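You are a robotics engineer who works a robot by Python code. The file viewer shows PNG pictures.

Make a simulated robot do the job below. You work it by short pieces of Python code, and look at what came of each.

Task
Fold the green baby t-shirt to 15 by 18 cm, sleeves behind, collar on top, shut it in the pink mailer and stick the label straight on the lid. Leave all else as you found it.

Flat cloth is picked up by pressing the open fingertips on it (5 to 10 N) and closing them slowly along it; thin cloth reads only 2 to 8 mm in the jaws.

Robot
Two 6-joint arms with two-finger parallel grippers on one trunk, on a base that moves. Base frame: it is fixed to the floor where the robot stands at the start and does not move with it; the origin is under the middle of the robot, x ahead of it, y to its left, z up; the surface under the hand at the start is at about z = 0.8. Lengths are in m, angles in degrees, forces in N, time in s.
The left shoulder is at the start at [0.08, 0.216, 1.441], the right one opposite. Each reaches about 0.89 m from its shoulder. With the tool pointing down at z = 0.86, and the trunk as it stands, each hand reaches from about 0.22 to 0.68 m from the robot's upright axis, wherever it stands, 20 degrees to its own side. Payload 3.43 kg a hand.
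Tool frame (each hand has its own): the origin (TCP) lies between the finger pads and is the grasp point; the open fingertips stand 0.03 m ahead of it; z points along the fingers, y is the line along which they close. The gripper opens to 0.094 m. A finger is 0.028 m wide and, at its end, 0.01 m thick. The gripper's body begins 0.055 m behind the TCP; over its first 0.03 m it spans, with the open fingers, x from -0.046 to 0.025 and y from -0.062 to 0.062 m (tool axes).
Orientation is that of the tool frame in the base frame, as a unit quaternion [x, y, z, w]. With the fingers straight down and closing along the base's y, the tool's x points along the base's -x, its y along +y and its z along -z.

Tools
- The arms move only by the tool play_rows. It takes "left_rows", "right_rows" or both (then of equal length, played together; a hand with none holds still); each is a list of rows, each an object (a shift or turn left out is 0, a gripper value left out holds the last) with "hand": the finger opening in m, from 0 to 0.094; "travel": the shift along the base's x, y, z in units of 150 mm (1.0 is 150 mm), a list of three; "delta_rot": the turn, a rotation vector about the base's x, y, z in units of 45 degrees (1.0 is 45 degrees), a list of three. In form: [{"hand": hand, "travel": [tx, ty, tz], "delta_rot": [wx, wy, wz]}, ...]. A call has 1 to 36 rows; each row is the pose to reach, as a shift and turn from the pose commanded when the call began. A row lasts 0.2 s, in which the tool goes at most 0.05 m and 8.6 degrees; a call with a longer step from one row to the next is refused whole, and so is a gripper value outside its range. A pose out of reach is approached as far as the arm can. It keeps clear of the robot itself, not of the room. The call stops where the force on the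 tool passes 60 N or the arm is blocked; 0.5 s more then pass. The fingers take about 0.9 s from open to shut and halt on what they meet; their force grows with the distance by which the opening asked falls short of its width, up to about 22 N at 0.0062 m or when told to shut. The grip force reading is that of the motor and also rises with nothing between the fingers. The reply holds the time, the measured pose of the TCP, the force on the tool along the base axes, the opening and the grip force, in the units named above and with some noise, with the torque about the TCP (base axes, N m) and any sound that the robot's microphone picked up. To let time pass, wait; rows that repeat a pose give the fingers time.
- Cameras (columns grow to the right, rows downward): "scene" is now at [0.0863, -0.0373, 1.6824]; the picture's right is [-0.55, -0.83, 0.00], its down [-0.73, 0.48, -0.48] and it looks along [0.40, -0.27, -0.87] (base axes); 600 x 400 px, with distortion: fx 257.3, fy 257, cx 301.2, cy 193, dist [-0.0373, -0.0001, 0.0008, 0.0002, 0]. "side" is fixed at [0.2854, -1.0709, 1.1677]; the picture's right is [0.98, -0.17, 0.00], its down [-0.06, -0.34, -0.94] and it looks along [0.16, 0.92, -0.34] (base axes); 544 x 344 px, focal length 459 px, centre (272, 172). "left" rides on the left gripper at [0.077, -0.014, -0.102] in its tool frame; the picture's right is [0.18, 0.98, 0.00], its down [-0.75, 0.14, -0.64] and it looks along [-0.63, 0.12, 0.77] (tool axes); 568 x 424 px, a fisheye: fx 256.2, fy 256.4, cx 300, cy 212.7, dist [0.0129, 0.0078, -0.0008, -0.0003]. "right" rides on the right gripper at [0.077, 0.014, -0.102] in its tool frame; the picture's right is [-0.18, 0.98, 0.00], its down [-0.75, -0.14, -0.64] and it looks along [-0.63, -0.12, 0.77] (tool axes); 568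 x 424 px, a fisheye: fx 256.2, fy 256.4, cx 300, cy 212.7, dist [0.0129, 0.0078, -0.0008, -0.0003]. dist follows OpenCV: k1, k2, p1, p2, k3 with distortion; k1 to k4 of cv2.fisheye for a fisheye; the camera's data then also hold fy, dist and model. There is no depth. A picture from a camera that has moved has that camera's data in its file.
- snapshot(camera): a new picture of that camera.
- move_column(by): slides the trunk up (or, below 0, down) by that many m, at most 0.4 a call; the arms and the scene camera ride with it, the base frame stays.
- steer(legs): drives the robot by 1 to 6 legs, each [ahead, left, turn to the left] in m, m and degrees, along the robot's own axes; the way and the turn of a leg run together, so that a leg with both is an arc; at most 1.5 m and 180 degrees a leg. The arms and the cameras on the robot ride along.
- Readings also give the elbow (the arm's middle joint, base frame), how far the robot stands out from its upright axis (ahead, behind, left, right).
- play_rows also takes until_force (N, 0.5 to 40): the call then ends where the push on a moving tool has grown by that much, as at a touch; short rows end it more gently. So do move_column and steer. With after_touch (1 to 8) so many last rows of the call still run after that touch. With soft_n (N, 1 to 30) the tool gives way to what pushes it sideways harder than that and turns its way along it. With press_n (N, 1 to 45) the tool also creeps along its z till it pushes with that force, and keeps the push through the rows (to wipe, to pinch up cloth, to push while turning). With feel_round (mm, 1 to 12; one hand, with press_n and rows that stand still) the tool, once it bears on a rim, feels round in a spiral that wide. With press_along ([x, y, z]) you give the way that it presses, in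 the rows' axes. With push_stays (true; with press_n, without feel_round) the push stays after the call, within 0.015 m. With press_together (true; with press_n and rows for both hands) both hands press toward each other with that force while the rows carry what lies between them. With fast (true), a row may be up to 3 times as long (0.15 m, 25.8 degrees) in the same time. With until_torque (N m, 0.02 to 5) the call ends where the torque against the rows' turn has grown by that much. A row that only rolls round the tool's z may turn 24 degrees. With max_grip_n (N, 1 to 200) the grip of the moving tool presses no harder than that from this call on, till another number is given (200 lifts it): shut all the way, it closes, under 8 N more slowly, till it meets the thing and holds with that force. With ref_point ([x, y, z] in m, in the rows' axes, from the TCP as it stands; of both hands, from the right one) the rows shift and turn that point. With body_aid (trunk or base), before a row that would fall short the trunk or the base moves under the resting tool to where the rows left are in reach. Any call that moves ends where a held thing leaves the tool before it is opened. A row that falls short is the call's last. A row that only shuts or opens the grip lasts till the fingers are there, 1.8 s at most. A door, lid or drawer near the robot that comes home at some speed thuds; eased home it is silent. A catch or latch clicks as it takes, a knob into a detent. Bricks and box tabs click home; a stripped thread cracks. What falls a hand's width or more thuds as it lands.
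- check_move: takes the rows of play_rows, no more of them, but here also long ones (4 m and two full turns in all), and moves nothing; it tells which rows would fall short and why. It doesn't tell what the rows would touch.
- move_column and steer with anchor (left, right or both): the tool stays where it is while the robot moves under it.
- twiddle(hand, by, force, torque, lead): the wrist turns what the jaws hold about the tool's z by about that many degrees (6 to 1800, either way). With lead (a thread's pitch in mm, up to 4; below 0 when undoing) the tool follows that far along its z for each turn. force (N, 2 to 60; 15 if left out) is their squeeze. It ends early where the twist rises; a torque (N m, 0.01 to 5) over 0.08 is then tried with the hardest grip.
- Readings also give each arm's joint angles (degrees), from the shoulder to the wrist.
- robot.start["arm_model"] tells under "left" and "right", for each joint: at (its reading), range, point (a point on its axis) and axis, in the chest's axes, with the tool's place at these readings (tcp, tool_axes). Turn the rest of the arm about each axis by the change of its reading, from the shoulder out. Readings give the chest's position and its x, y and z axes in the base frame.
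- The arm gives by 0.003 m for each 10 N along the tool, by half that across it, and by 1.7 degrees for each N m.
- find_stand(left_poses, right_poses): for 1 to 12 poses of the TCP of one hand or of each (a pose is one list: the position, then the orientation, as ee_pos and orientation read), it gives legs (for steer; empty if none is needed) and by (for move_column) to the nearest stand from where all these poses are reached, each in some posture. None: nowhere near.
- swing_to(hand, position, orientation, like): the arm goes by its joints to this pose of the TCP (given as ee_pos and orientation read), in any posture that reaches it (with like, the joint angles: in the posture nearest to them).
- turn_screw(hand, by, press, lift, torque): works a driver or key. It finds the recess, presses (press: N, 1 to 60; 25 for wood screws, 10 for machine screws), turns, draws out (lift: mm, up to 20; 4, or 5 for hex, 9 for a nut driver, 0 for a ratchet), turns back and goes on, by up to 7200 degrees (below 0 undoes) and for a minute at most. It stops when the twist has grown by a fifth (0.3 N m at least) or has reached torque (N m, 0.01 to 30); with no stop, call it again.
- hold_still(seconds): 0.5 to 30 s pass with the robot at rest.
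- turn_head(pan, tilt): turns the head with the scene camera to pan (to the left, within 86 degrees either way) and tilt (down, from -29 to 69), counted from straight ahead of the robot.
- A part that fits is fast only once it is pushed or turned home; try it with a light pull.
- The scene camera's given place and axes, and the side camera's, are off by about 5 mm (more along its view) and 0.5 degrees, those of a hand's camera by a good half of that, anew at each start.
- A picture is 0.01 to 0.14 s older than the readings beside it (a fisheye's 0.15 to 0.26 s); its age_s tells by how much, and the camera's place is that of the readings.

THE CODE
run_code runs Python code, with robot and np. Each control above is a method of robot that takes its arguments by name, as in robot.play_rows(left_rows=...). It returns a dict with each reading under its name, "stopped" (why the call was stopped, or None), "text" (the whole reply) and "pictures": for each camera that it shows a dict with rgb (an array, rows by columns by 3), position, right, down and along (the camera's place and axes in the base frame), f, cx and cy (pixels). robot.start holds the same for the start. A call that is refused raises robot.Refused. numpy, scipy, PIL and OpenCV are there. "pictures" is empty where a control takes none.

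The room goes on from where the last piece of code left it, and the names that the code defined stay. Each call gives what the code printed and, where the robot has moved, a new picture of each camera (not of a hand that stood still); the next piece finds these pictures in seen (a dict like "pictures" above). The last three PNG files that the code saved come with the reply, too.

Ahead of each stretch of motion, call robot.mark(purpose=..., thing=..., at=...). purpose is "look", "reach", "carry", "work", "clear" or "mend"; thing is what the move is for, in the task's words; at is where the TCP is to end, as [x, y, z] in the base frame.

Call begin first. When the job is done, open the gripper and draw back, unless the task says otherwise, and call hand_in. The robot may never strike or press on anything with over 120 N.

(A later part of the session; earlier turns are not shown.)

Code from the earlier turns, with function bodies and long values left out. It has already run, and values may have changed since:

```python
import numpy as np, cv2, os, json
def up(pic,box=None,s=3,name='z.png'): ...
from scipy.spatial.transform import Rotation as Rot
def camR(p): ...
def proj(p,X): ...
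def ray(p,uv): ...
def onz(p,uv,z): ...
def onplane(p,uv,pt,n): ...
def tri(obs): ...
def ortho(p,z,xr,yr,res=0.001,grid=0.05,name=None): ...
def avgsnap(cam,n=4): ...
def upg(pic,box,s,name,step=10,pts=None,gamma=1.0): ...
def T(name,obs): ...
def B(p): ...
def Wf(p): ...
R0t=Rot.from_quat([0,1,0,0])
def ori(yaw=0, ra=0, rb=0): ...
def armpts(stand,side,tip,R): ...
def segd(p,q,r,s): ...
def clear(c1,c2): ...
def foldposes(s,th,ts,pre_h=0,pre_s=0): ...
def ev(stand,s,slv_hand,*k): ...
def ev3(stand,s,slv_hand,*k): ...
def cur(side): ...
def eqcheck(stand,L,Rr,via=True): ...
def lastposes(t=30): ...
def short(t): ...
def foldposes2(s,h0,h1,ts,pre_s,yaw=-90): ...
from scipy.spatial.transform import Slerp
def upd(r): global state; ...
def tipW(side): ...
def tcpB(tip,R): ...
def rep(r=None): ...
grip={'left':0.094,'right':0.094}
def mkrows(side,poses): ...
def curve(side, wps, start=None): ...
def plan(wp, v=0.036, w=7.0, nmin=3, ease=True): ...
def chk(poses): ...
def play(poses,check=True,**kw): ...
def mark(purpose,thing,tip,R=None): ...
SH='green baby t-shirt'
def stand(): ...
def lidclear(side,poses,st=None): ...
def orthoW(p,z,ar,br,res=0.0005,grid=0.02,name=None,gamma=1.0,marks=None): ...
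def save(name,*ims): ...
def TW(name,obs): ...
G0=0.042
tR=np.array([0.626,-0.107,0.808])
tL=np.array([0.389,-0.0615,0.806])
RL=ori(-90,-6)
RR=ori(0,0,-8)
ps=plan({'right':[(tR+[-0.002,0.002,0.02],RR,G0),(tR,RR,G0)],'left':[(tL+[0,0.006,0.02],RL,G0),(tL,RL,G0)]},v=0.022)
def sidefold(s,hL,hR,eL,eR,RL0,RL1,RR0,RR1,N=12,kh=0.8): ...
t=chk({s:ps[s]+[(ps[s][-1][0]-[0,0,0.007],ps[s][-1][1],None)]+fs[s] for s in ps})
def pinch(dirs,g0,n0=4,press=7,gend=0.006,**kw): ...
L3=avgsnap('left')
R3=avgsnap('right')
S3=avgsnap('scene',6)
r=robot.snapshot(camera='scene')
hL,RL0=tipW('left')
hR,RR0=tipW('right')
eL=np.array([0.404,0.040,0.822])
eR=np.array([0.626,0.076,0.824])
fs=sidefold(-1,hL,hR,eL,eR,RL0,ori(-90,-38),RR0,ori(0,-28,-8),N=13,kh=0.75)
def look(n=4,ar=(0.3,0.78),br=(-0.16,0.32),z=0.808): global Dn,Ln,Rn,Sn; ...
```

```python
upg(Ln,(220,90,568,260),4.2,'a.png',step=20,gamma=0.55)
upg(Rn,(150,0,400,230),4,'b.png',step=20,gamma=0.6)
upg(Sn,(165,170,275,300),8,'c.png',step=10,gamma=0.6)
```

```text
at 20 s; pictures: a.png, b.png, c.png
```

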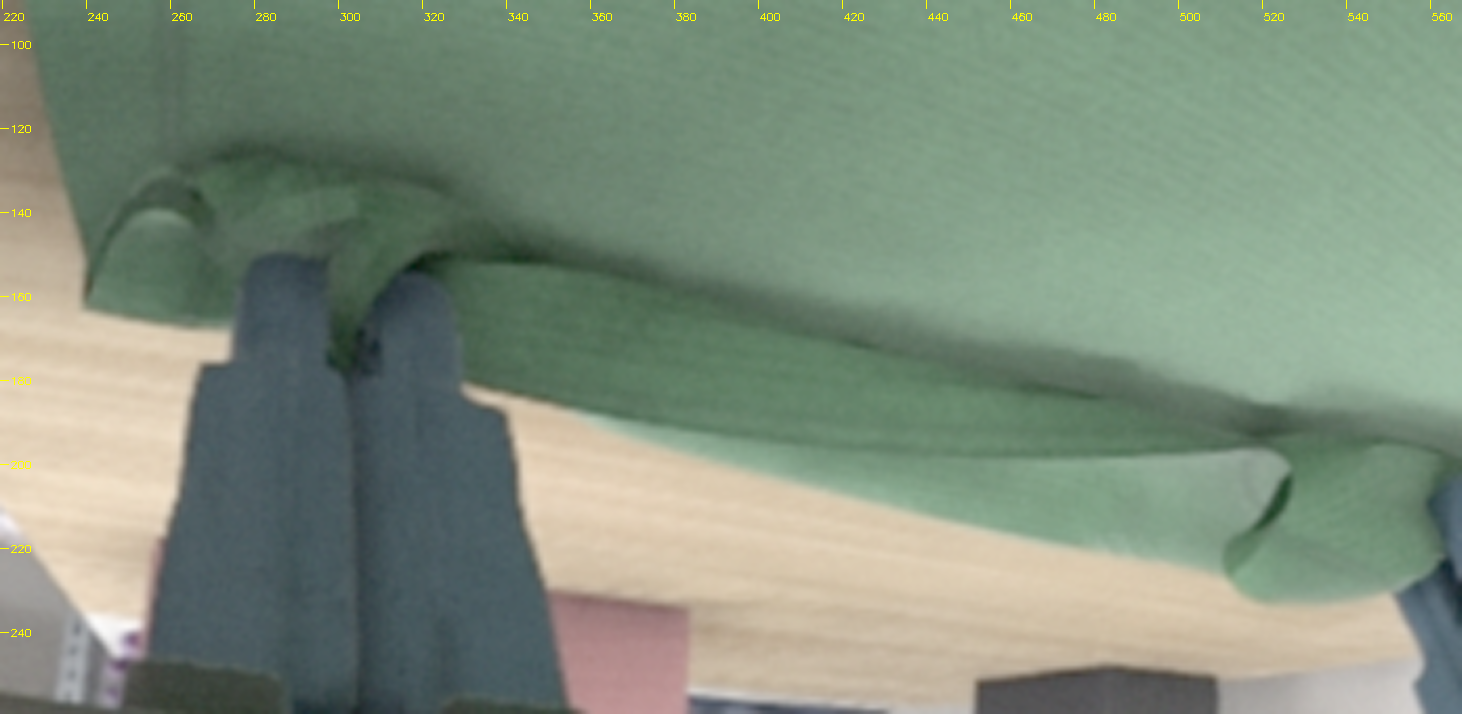

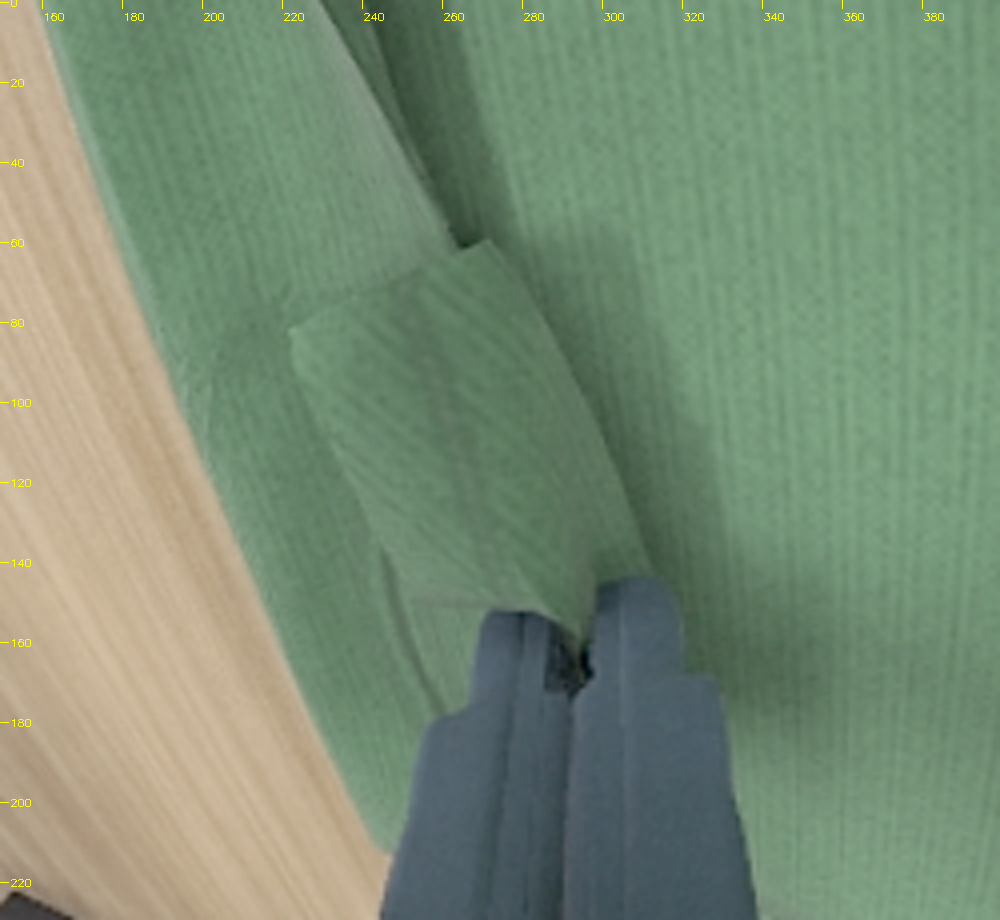

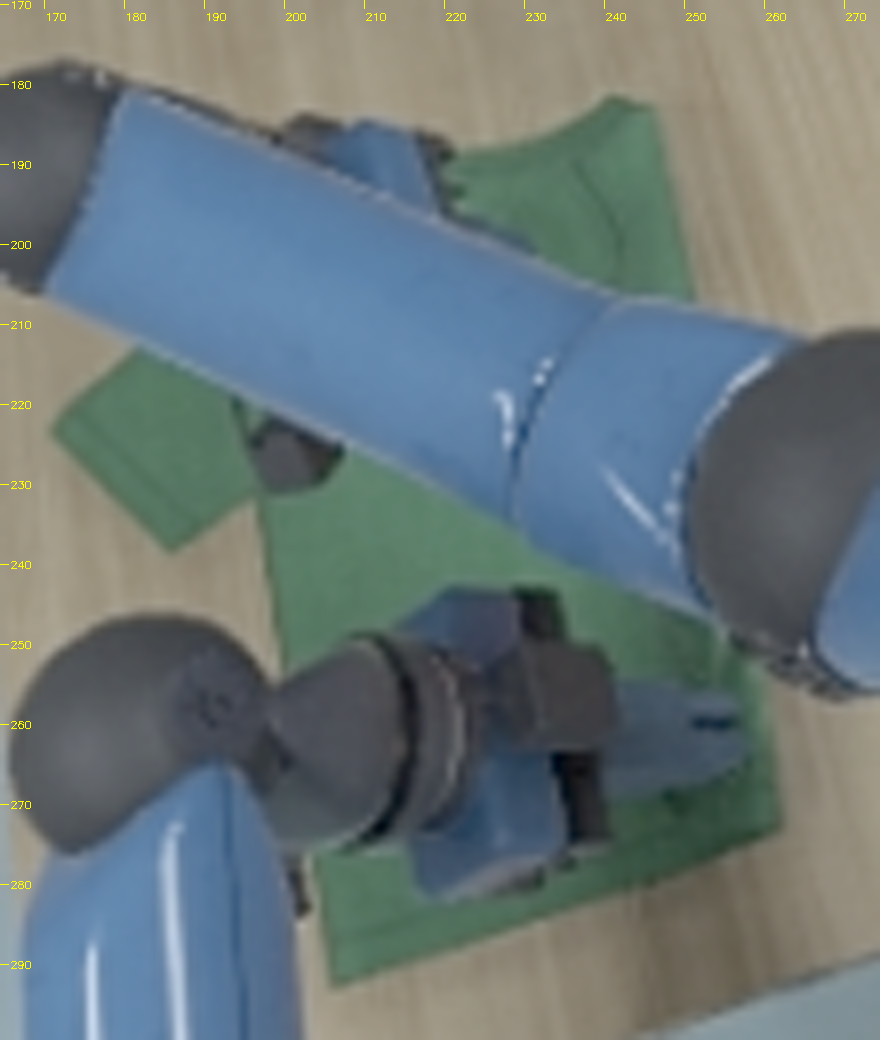

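```python
hL,RL0=tipW('left'); hR,RR0=tipW('right')
mark('clear',SH,(0.615,0.235,0.87),ori(0,0,-12))
p1={'left':[(hL+[-0.006,0,0.001],RL0,0.018),(hL+[-0.012,0,0.002],RL0,0.032),(hL+[-0.014,0.001,0.004],RL0,0.036)],
    'right':[(hR+[0,0.005,0.003],RR0,0.016),(hR+[0,0.011,0.006],RR0,0.028),(hR+[0,0.016,0.008],RR0,0.034)]}
grip.update(left=0.036,right=0.034)
def plan_from(starts,wp,**k):
    C={s:starts[s][-1] for s in wp}
    global tipW
    old=tipW; oldg=dict(grip)
    for s in wp:
        if C[s][2] is not None: grip[s]=C[s][2]
    tipW=lambda s:(np.array(C[s][0]),C[s][1])
    try: o=plan(wp,**k)
    finally: tipW=old; grip.update(oldg)
    return {s:list(starts[s])+o[s] for s in wp}
wp={'left':[((0.39,0.075,0.86),ori(-85,-30),0.036),((0.385,0.175,0.87),ori(0,-5,-8),0.034)],
    'right':[((0.622,0.13,0.85),ori(0,-24,-9),0.036),((0.615,0.225,0.865),ori(0,0,-12),0.04)]}
ps=plan_from(p1,wp); print(len(ps['left']))
play(ps)
look(); upg(Dn,(200,110,400,230),6,'b.png',step=0)
```

```text
18
stopped: None | clock 24.0 | ["left joints allow a turn about the tool's z of: [170.0, -160.0]", "right joints allow a turn about the tool's z of: [120.0, -220.0]"]
  left tip [0.3849 0.1745 0.8696] z [ 0.14 -0.09 -0.99] gap 0.0357 gripF 0.0 F [-1.7 -0.7 -1.1]
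  right tip [0.6154 0.225  0.8647] z [ 0.21 -0.   -0.98] gap 0.0403 gripF 0.0 F [ 1.5 -0.5  0. ]
at 24 s; pictures: scene, right, left, side, a.png, b.png
```

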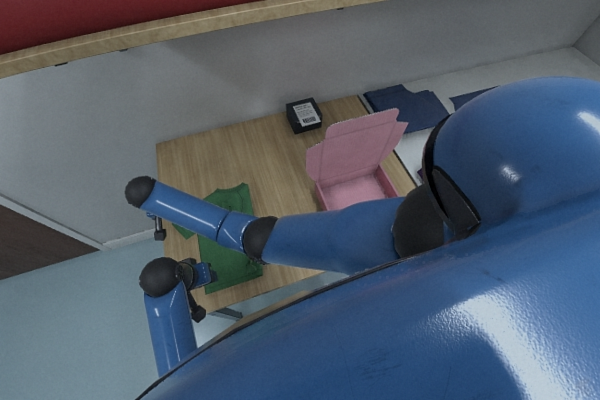

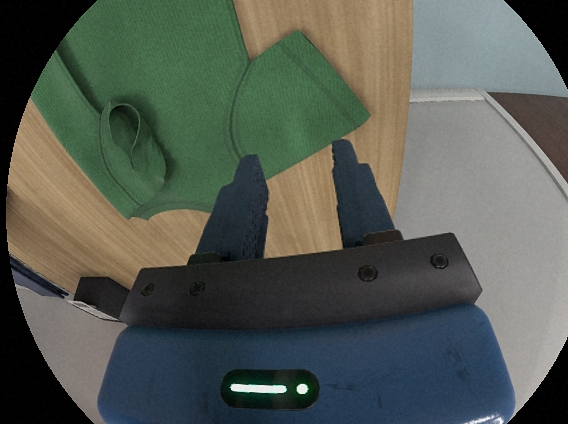

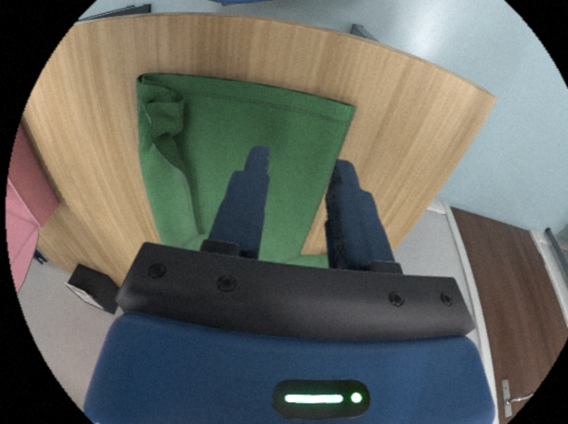

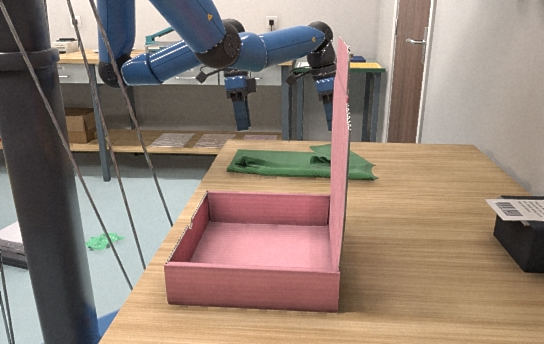

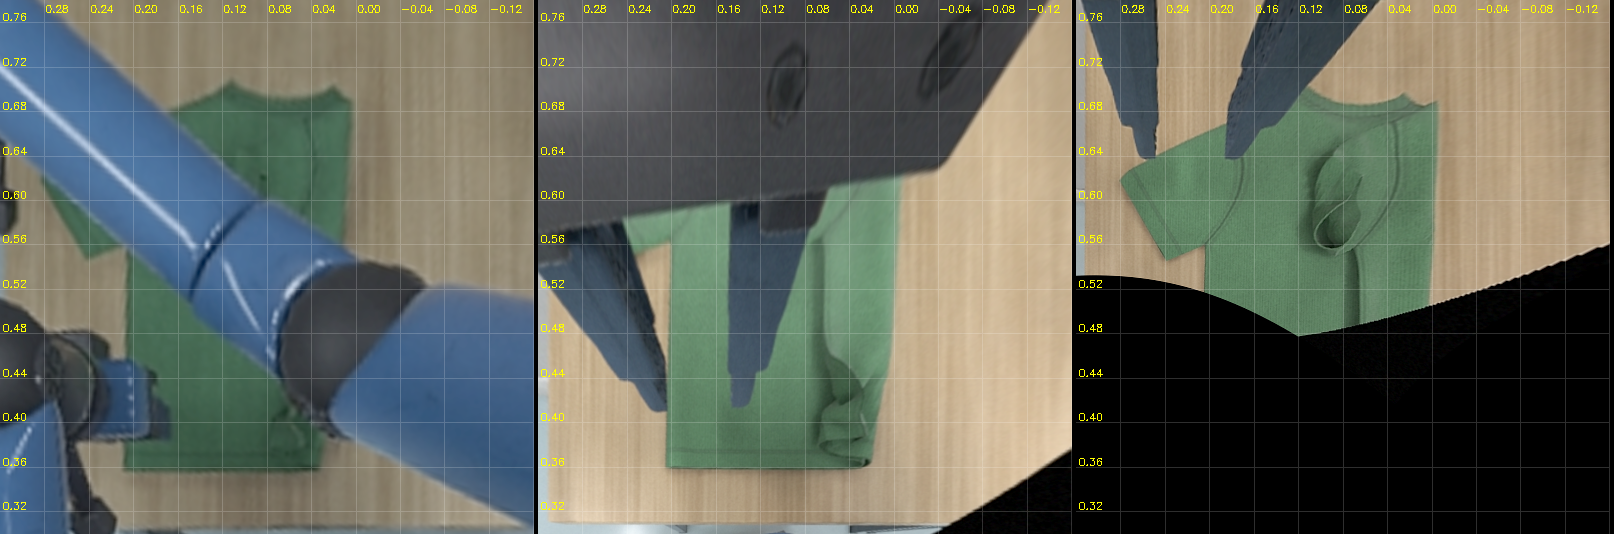

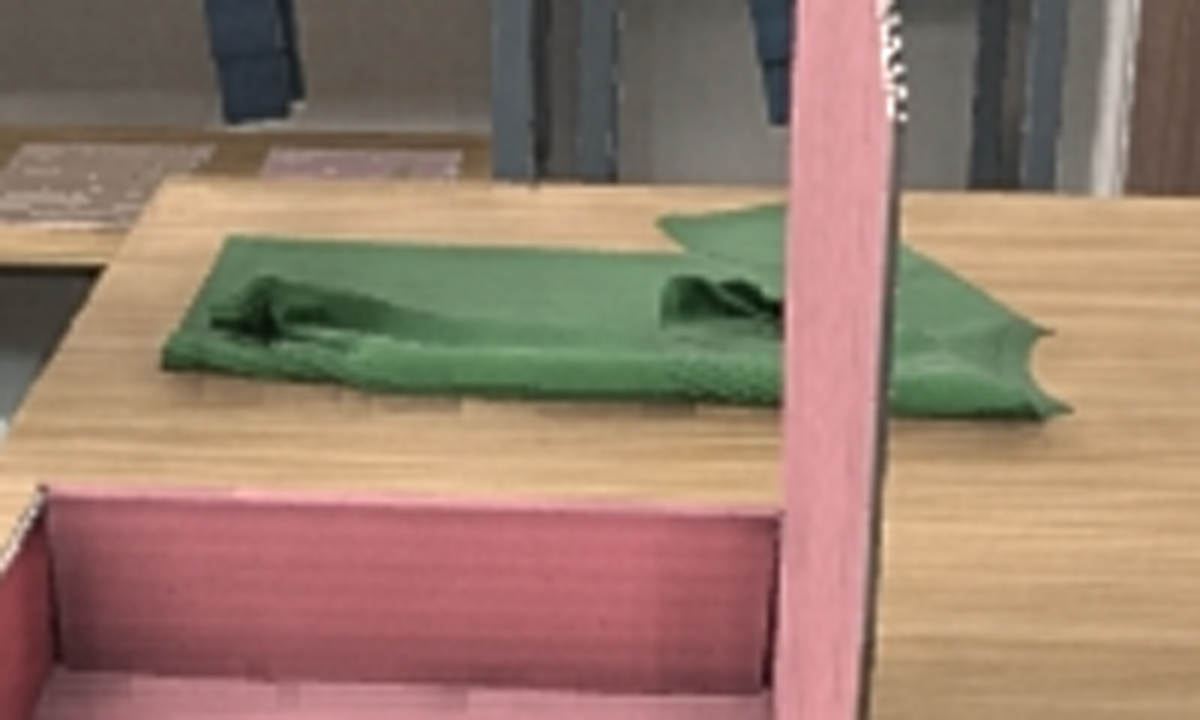

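```python
upg(Ln,(120,55,260,255),5.5,'a.png',step=20,gamma=0.6)
upg(Rn,(20,0,260,230),4.5,'b.png',step=20,gamma=0.6)
upg(Dn,(215,140,335,190),12,'c.png',step=10,gamma=0.7)
```

```text
at 24 s; pictures: a.png, b.png, c.png
```

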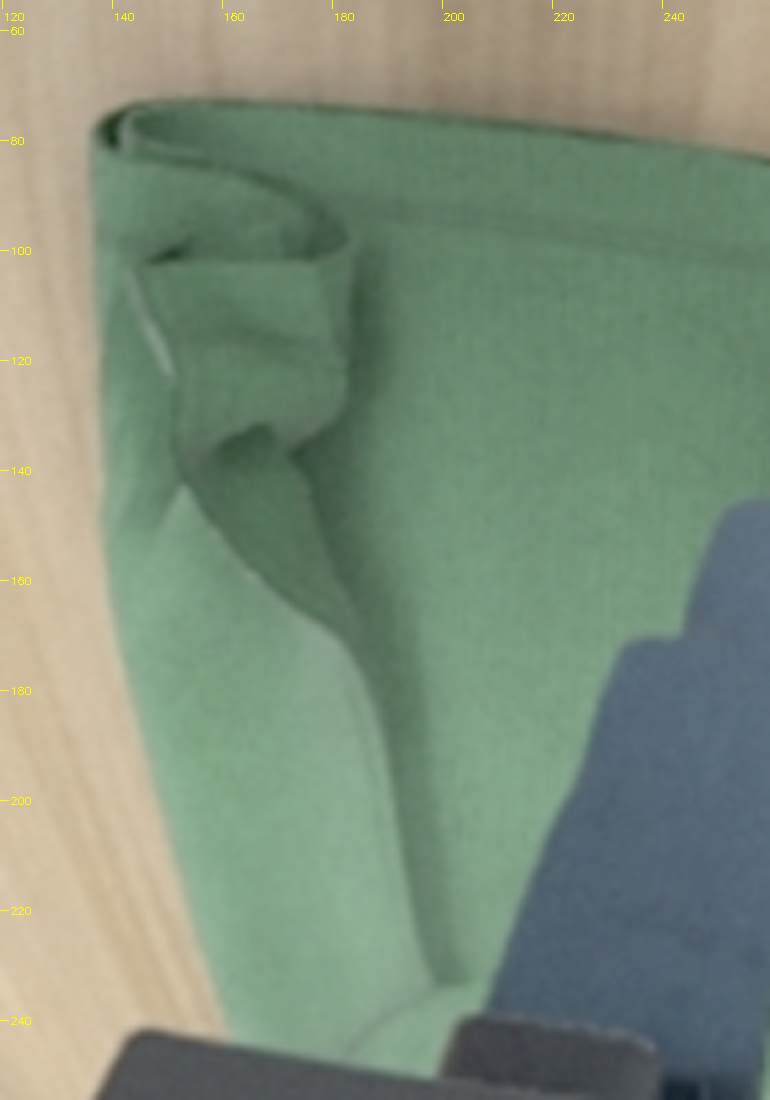

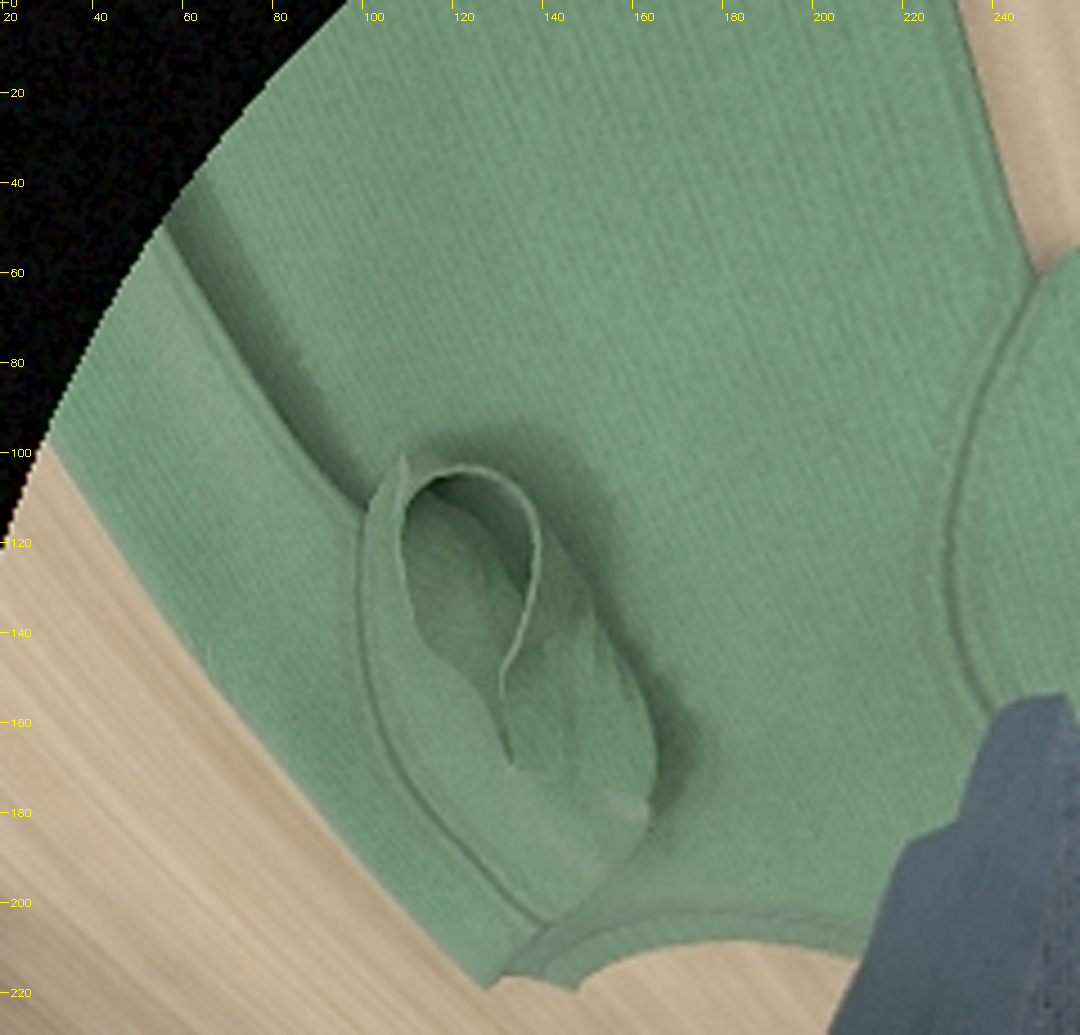

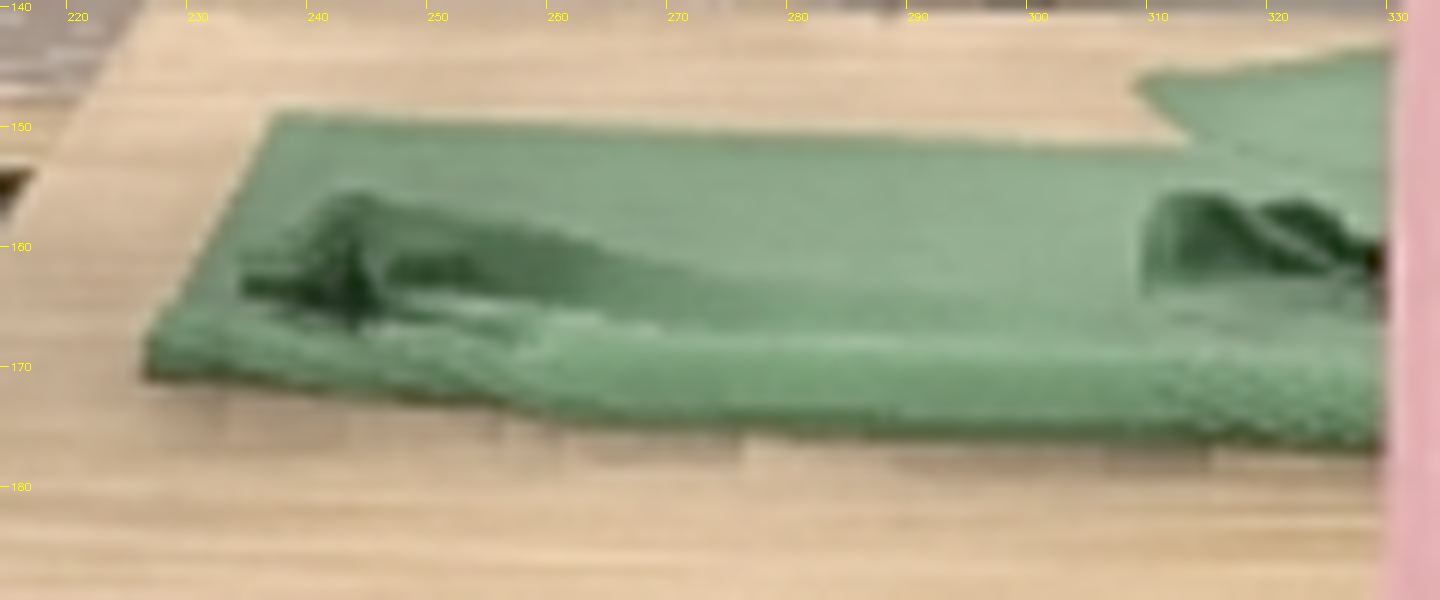

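```python
TW('cuff near top',[(Rn,(120,103)),(Dn,(311.5,156.5))])
TW('cuff tip',[(Rn,(133,169)),(Dn,(329,162))])
TW('hem corner',[(Ln,(144,102)),(Dn,(235,163.5))])
TW('hem rib top',[(Ln,(172,131)),(Dn,(244,156))])
TW('hem rib edge',[(Ln,(151,130)),(Dn,(244,160))])
TW('hem fold corner',[(Ln,(137,78)),(Dn,(226.5,169.5))])
print('roll top',Wf(onplane(Dn,(290,168),B([0,0.02,0]),B([0,1,0]))),'roll foot',Wf(onz(Dn,(290,175.5),0.803)))
print('hem L',Wf(onz(Ln,(356.5,106),0.804)),'side',Wf(onz(Ln,(325,190),0.804)),'slv tip',Wf(onz(Rn,(371,116),0.808)),'slv low',Wf(onz(Rn,(299.5,30),0.808)),'armpit',Wf(onz(Rn,(250,60),0.806)))
```

```text
cuff near top [0.5551 0.1042 0.8183] [array([0.8, 1.7]), array([-0.6,  0.1])]
cuff tip [0.605  0.0772 0.8187] [array([-3.3, -8. ]), array([ 3. , -1.5])]
hem corner [0.38   0.035  0.8196] [array([-0.1, -0.8]), array([ 0.3, -0.1])]
hem rib top [0.3979 0.0664 0.8289] [array([-0.3, -2.3]), array([ 0.7, -0.4])]
hem rib edge [0.4012 0.0433 0.8267] [array([-0.3, -2.3]), array([ 0.7, -0.4])]
hem fold corner [0.3623 0.0223 0.8089] [array([-0.2, -1.2]), array([ 0.5, -0.1])]
roll top [0.508  0.02   0.8174] roll foot [0.5086 0.0097 0.803 ]
hem L [0.3608 0.2066 0.804 ] side [0.4516 0.2046 0.804 ] slv tip [0.6191 0.282  0.808 ] slv low [0.5467 0.2398 0.808 ] armpit [0.5601 0.2044 0.806 ]
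at 24 s; pictures: none, as the robot has not moved
```

```python
def ori2(yaw,rb=0,ra=0):
    # lean about the closing axis first, then yaw, then lean about a
    return Rot.from_euler('x',ra,degrees=True)*Rot.from_euler('z',yaw,degrees=True)*Rot.from_euler('y',rb,degrees=True)*R0t
RS=ori2(30,-12); RH=ori(0,-5,-6)
mark('mend',SH,(0.592,0.135,0.812),ori(0,0,-4))
wp={'right':[((0.60,0.085,0.858),ori(0,0,-5),0.004),((0.592,0.044,0.832),ori(0,0,-3),0.0),((0.592,0.048,0.817),ori(0,0,-3),0.0)]}
p1=plan(wp)
p2=plan_from(p1,{'right':[((0.592,0.09,0.815),ori(0,0,-3),0.0),((0.592,0.14,0.8125),ori(0,0,-4),0.0),((0.598,0.20,0.84),ori2(15,-9),0.02),((0.602,0.252,0.84),RS,0.032)]},v=0.022)
print(len(p2['right']))
play(p2)
look(); upg(Dn,(200,110,400,230),6,'b.png',step=0)
```

```text
18
stopped: None | clock 28.0 | ["right joints allow a turn about the tool's z of: [150.0, -190.0]"]
  left tip [0.3852 0.1745 0.8693] z [ 0.14 -0.09 -0.99] gap 0.0357 gripF 0.0 F [-1.1 -1.  -0.6]
  right tip [0.6022 0.253  0.84  ] z [ 0.18  0.1  -0.98] gap 0.0322 gripF 0.1 F [ 1.  -0.4 -0.2]
at 28 s; pictures: scene, right, side, a.png, b.png
```

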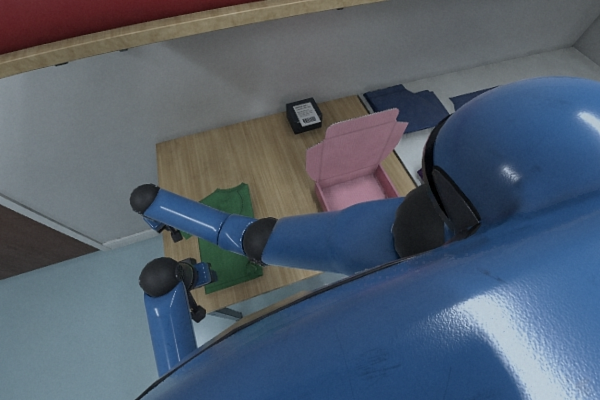

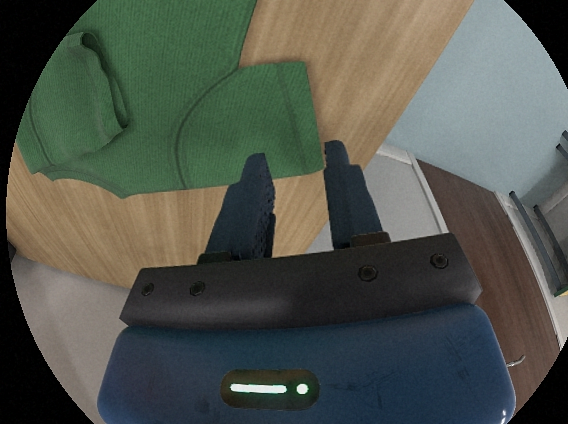

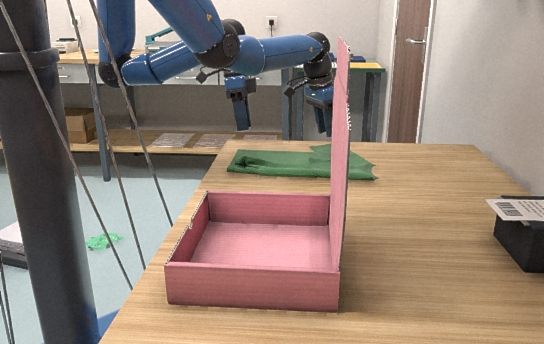

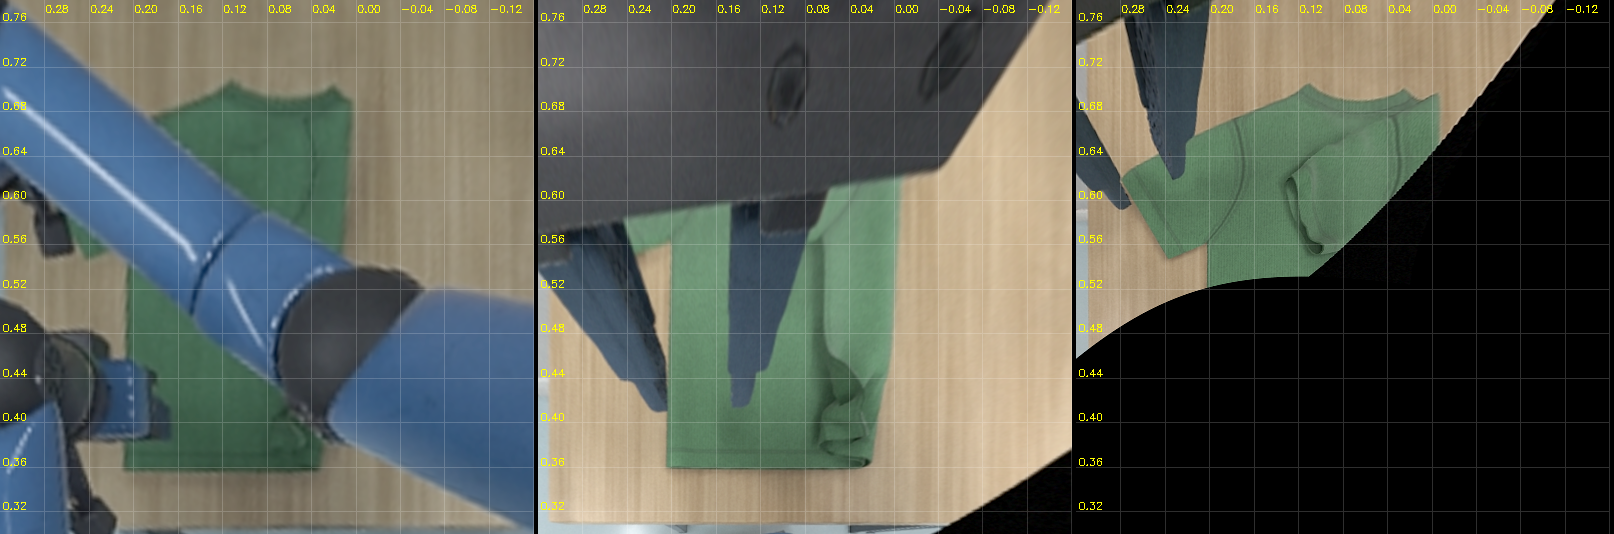

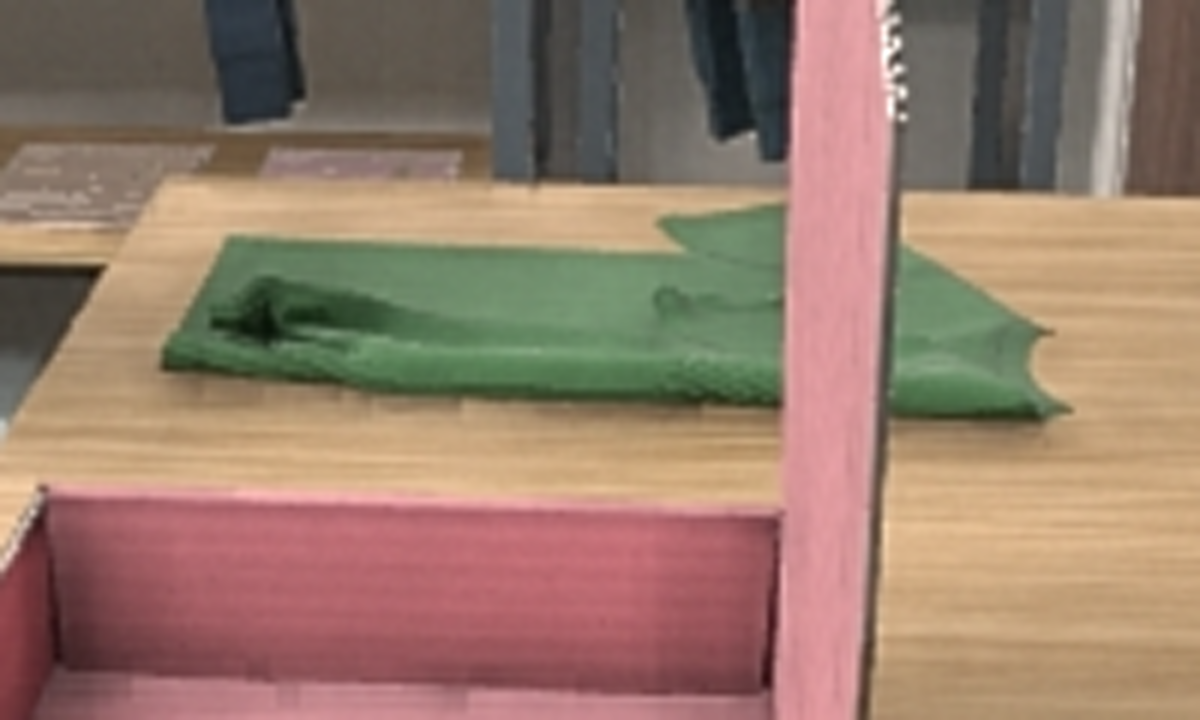

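```python
G0=0.030
tR=np.array([0.607,0.2625,0.808]); tL=np.array([0.385,0.1955,0.806])
nS=np.array([-0.5,0.866,0])
ps=plan({'right':[(tR+[-0.001,-0.002,0.012],RS,G0),(tR,RS,G0)],'left':[(tL+[0,-0.003,0.02],RH,G0),(tL,RH,G0)]},v=0.024)
eL=np.array([0.385,0.135,0.820]); eR=np.array([0.613,0.079,0.828]); RLe=ori(0,30,-10); RRe=ori2(-30,-10,35)
fs=sidefold(1,tL+[0,-0.012,-0.003],tR-0.012*nS-[0,0,0.004],eL,eR,RH,RLe,RS,RRe,N=13)
t=chk({s:ps[s]+[(ps[s][-1][0]-[0,0,0.006],ps[s][-1][1],None)]+fs[s] for s in ps}); print(t)
if 'fall short' not in t:
    mark('reach',SH,tR,RS); play(ps)
    mark('work',SH,tR-0.012*nS,RS)
    r=pinch({'right':-nS,'left':(0,-1,0)},G0,n0=3)
    look(); upg(Rn,(200,40,400,200),4,'b.png',step=20,gamma=0.7); upg(Ln,(200,40,400,200),4,'c.png',step=20,gamma=0.7)
```

```text
every row is in reach
stopped: None | clock 29.9 | ["left joints allow a turn about the tool's z of: [170.0, -170.0]", "right joints allow a turn about the tool's z of: [150.0, -190.0]"]
  left tip [0.3857 0.1952 0.8067] z [ 0.11 -0.09 -0.99] gap 0.0308 gripF 0.1 F [-0.2 -0.1  0.5]
  right tip [0.6067 0.2619 0.8084] z [ 0.18  0.1  -0.98] gap 0.029 gripF 0.1 F [0.6 0.2 0.6]
stopped: None | clock 37.1 | ["left joints allow a turn about the tool's z of: [170.0, -160.0]", "right joints allow a turn about the tool's z of: [150.0, -190.0]"]
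  left tip [0.3864 0.1832 0.8031] z [ 0.1  -0.09 -0.99] gap 0.0035 gripF 6.0 F [0.2 1.3 6.9]
  right tip [0.6142 0.2537 0.8051] z [ 0.18  0.11 -0.98] gap 0.0046 gripF 5.6 F [-1.5  1.7  6.7]
at 37 s; pictures: scene, right, left, side, a.png, b.png, c.png
```

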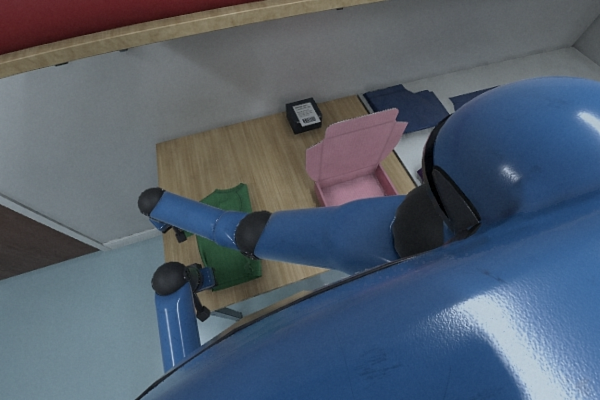

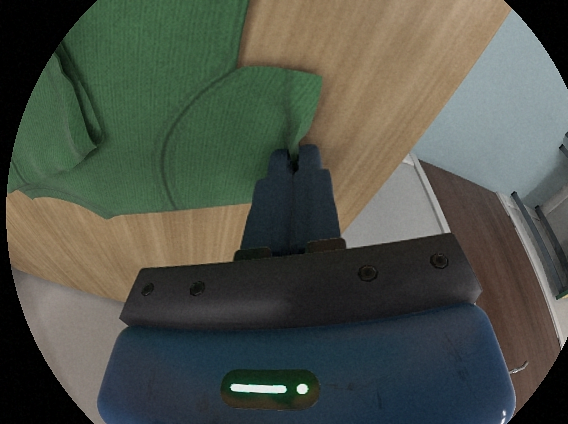

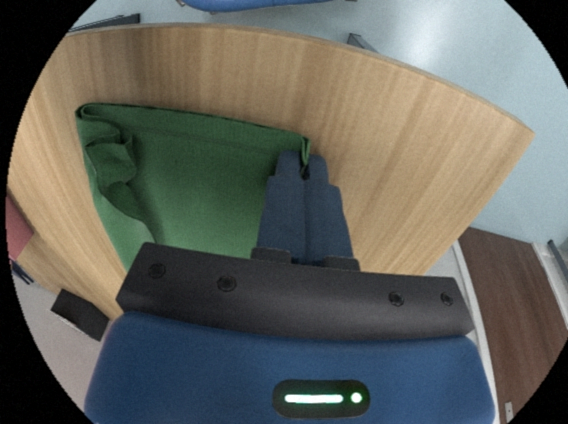

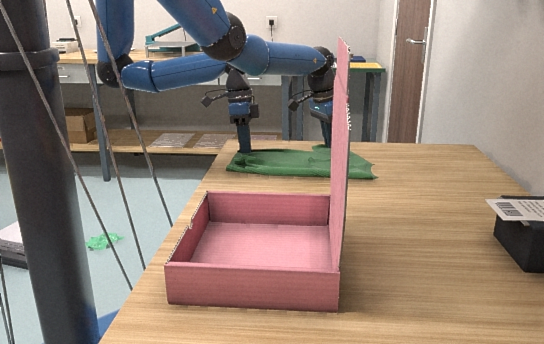

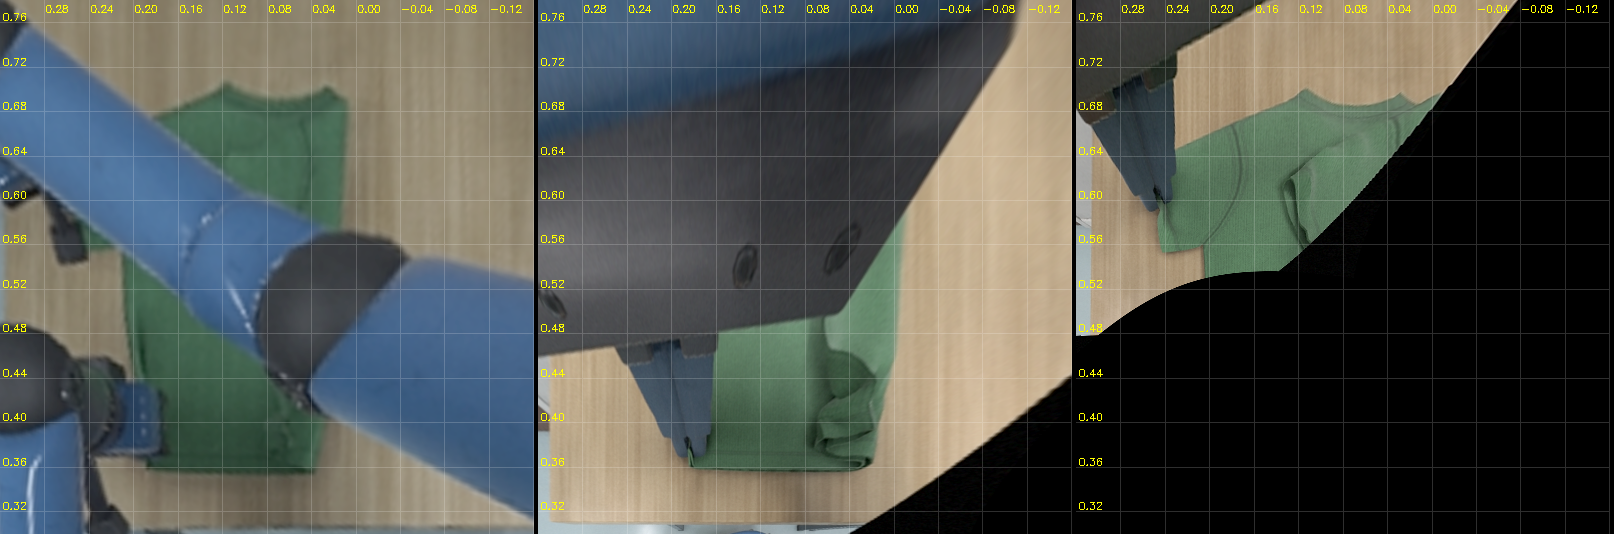

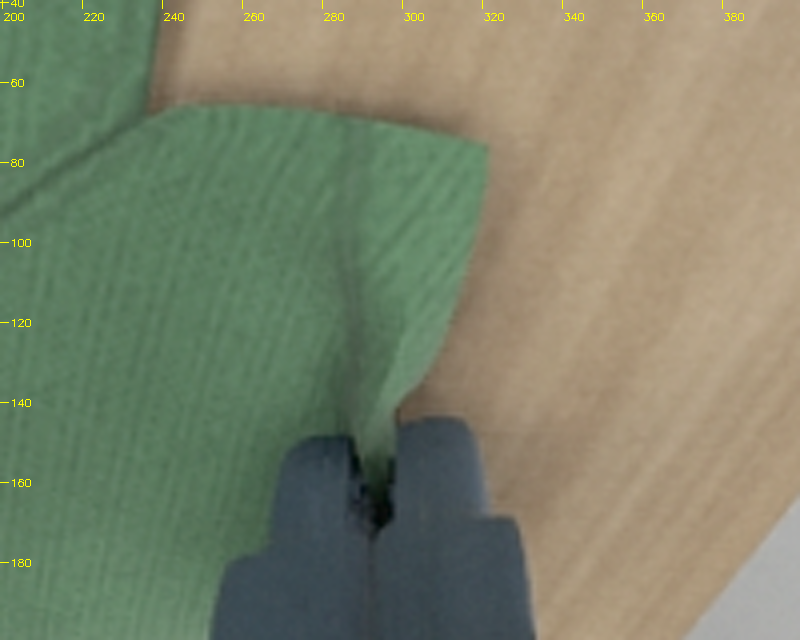

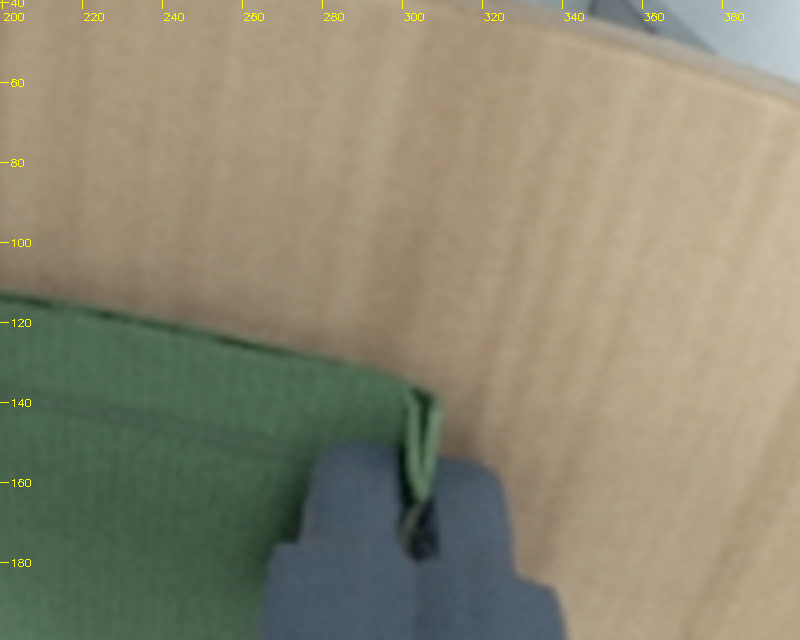

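```python
hL,RL0=tipW('left'); hR,RR0=tipW('right')
eL=np.array([0.386,0.134,0.821]); eR=np.array([0.613,0.083,0.832])
fs=sidefold(1,hL,hR,eL,eR,RL0,RLe,RR0,RRe,N=14,kh=0.75)
mark('work',SH,eR,RRe)
play(fs)
look(); upg(Dn,(200,110,400,230),6,'b.png',step=0); save('c.png',upg(Ln,(150,20,400,220),3,None,step=20,gamma=0.6),upg(Rn,(170,0,420,220),3,None,step=20,gamma=0.6))
```

```text
stopped: None | clock 40.5 | ["left joints allow a turn about the tool's z of: [200.0, -140.0]", "right joints allow a turn about the tool's z of: [110.0, -220.0]"]
  left tip [0.3858 0.1337 0.8182] z [ 0.17  0.5  -0.85] gap 0.0032 gripF 4.3 F [-0.3  2.9  0. ]
  right tip [0.6128 0.0813 0.8267] z [ 0.15  0.49 -0.86] gap 0.0038 gripF 4.6 F [1.7 0.1 0.2]
at 40 s; pictures: scene, right, left, side, a.png, b.png, c.png
```

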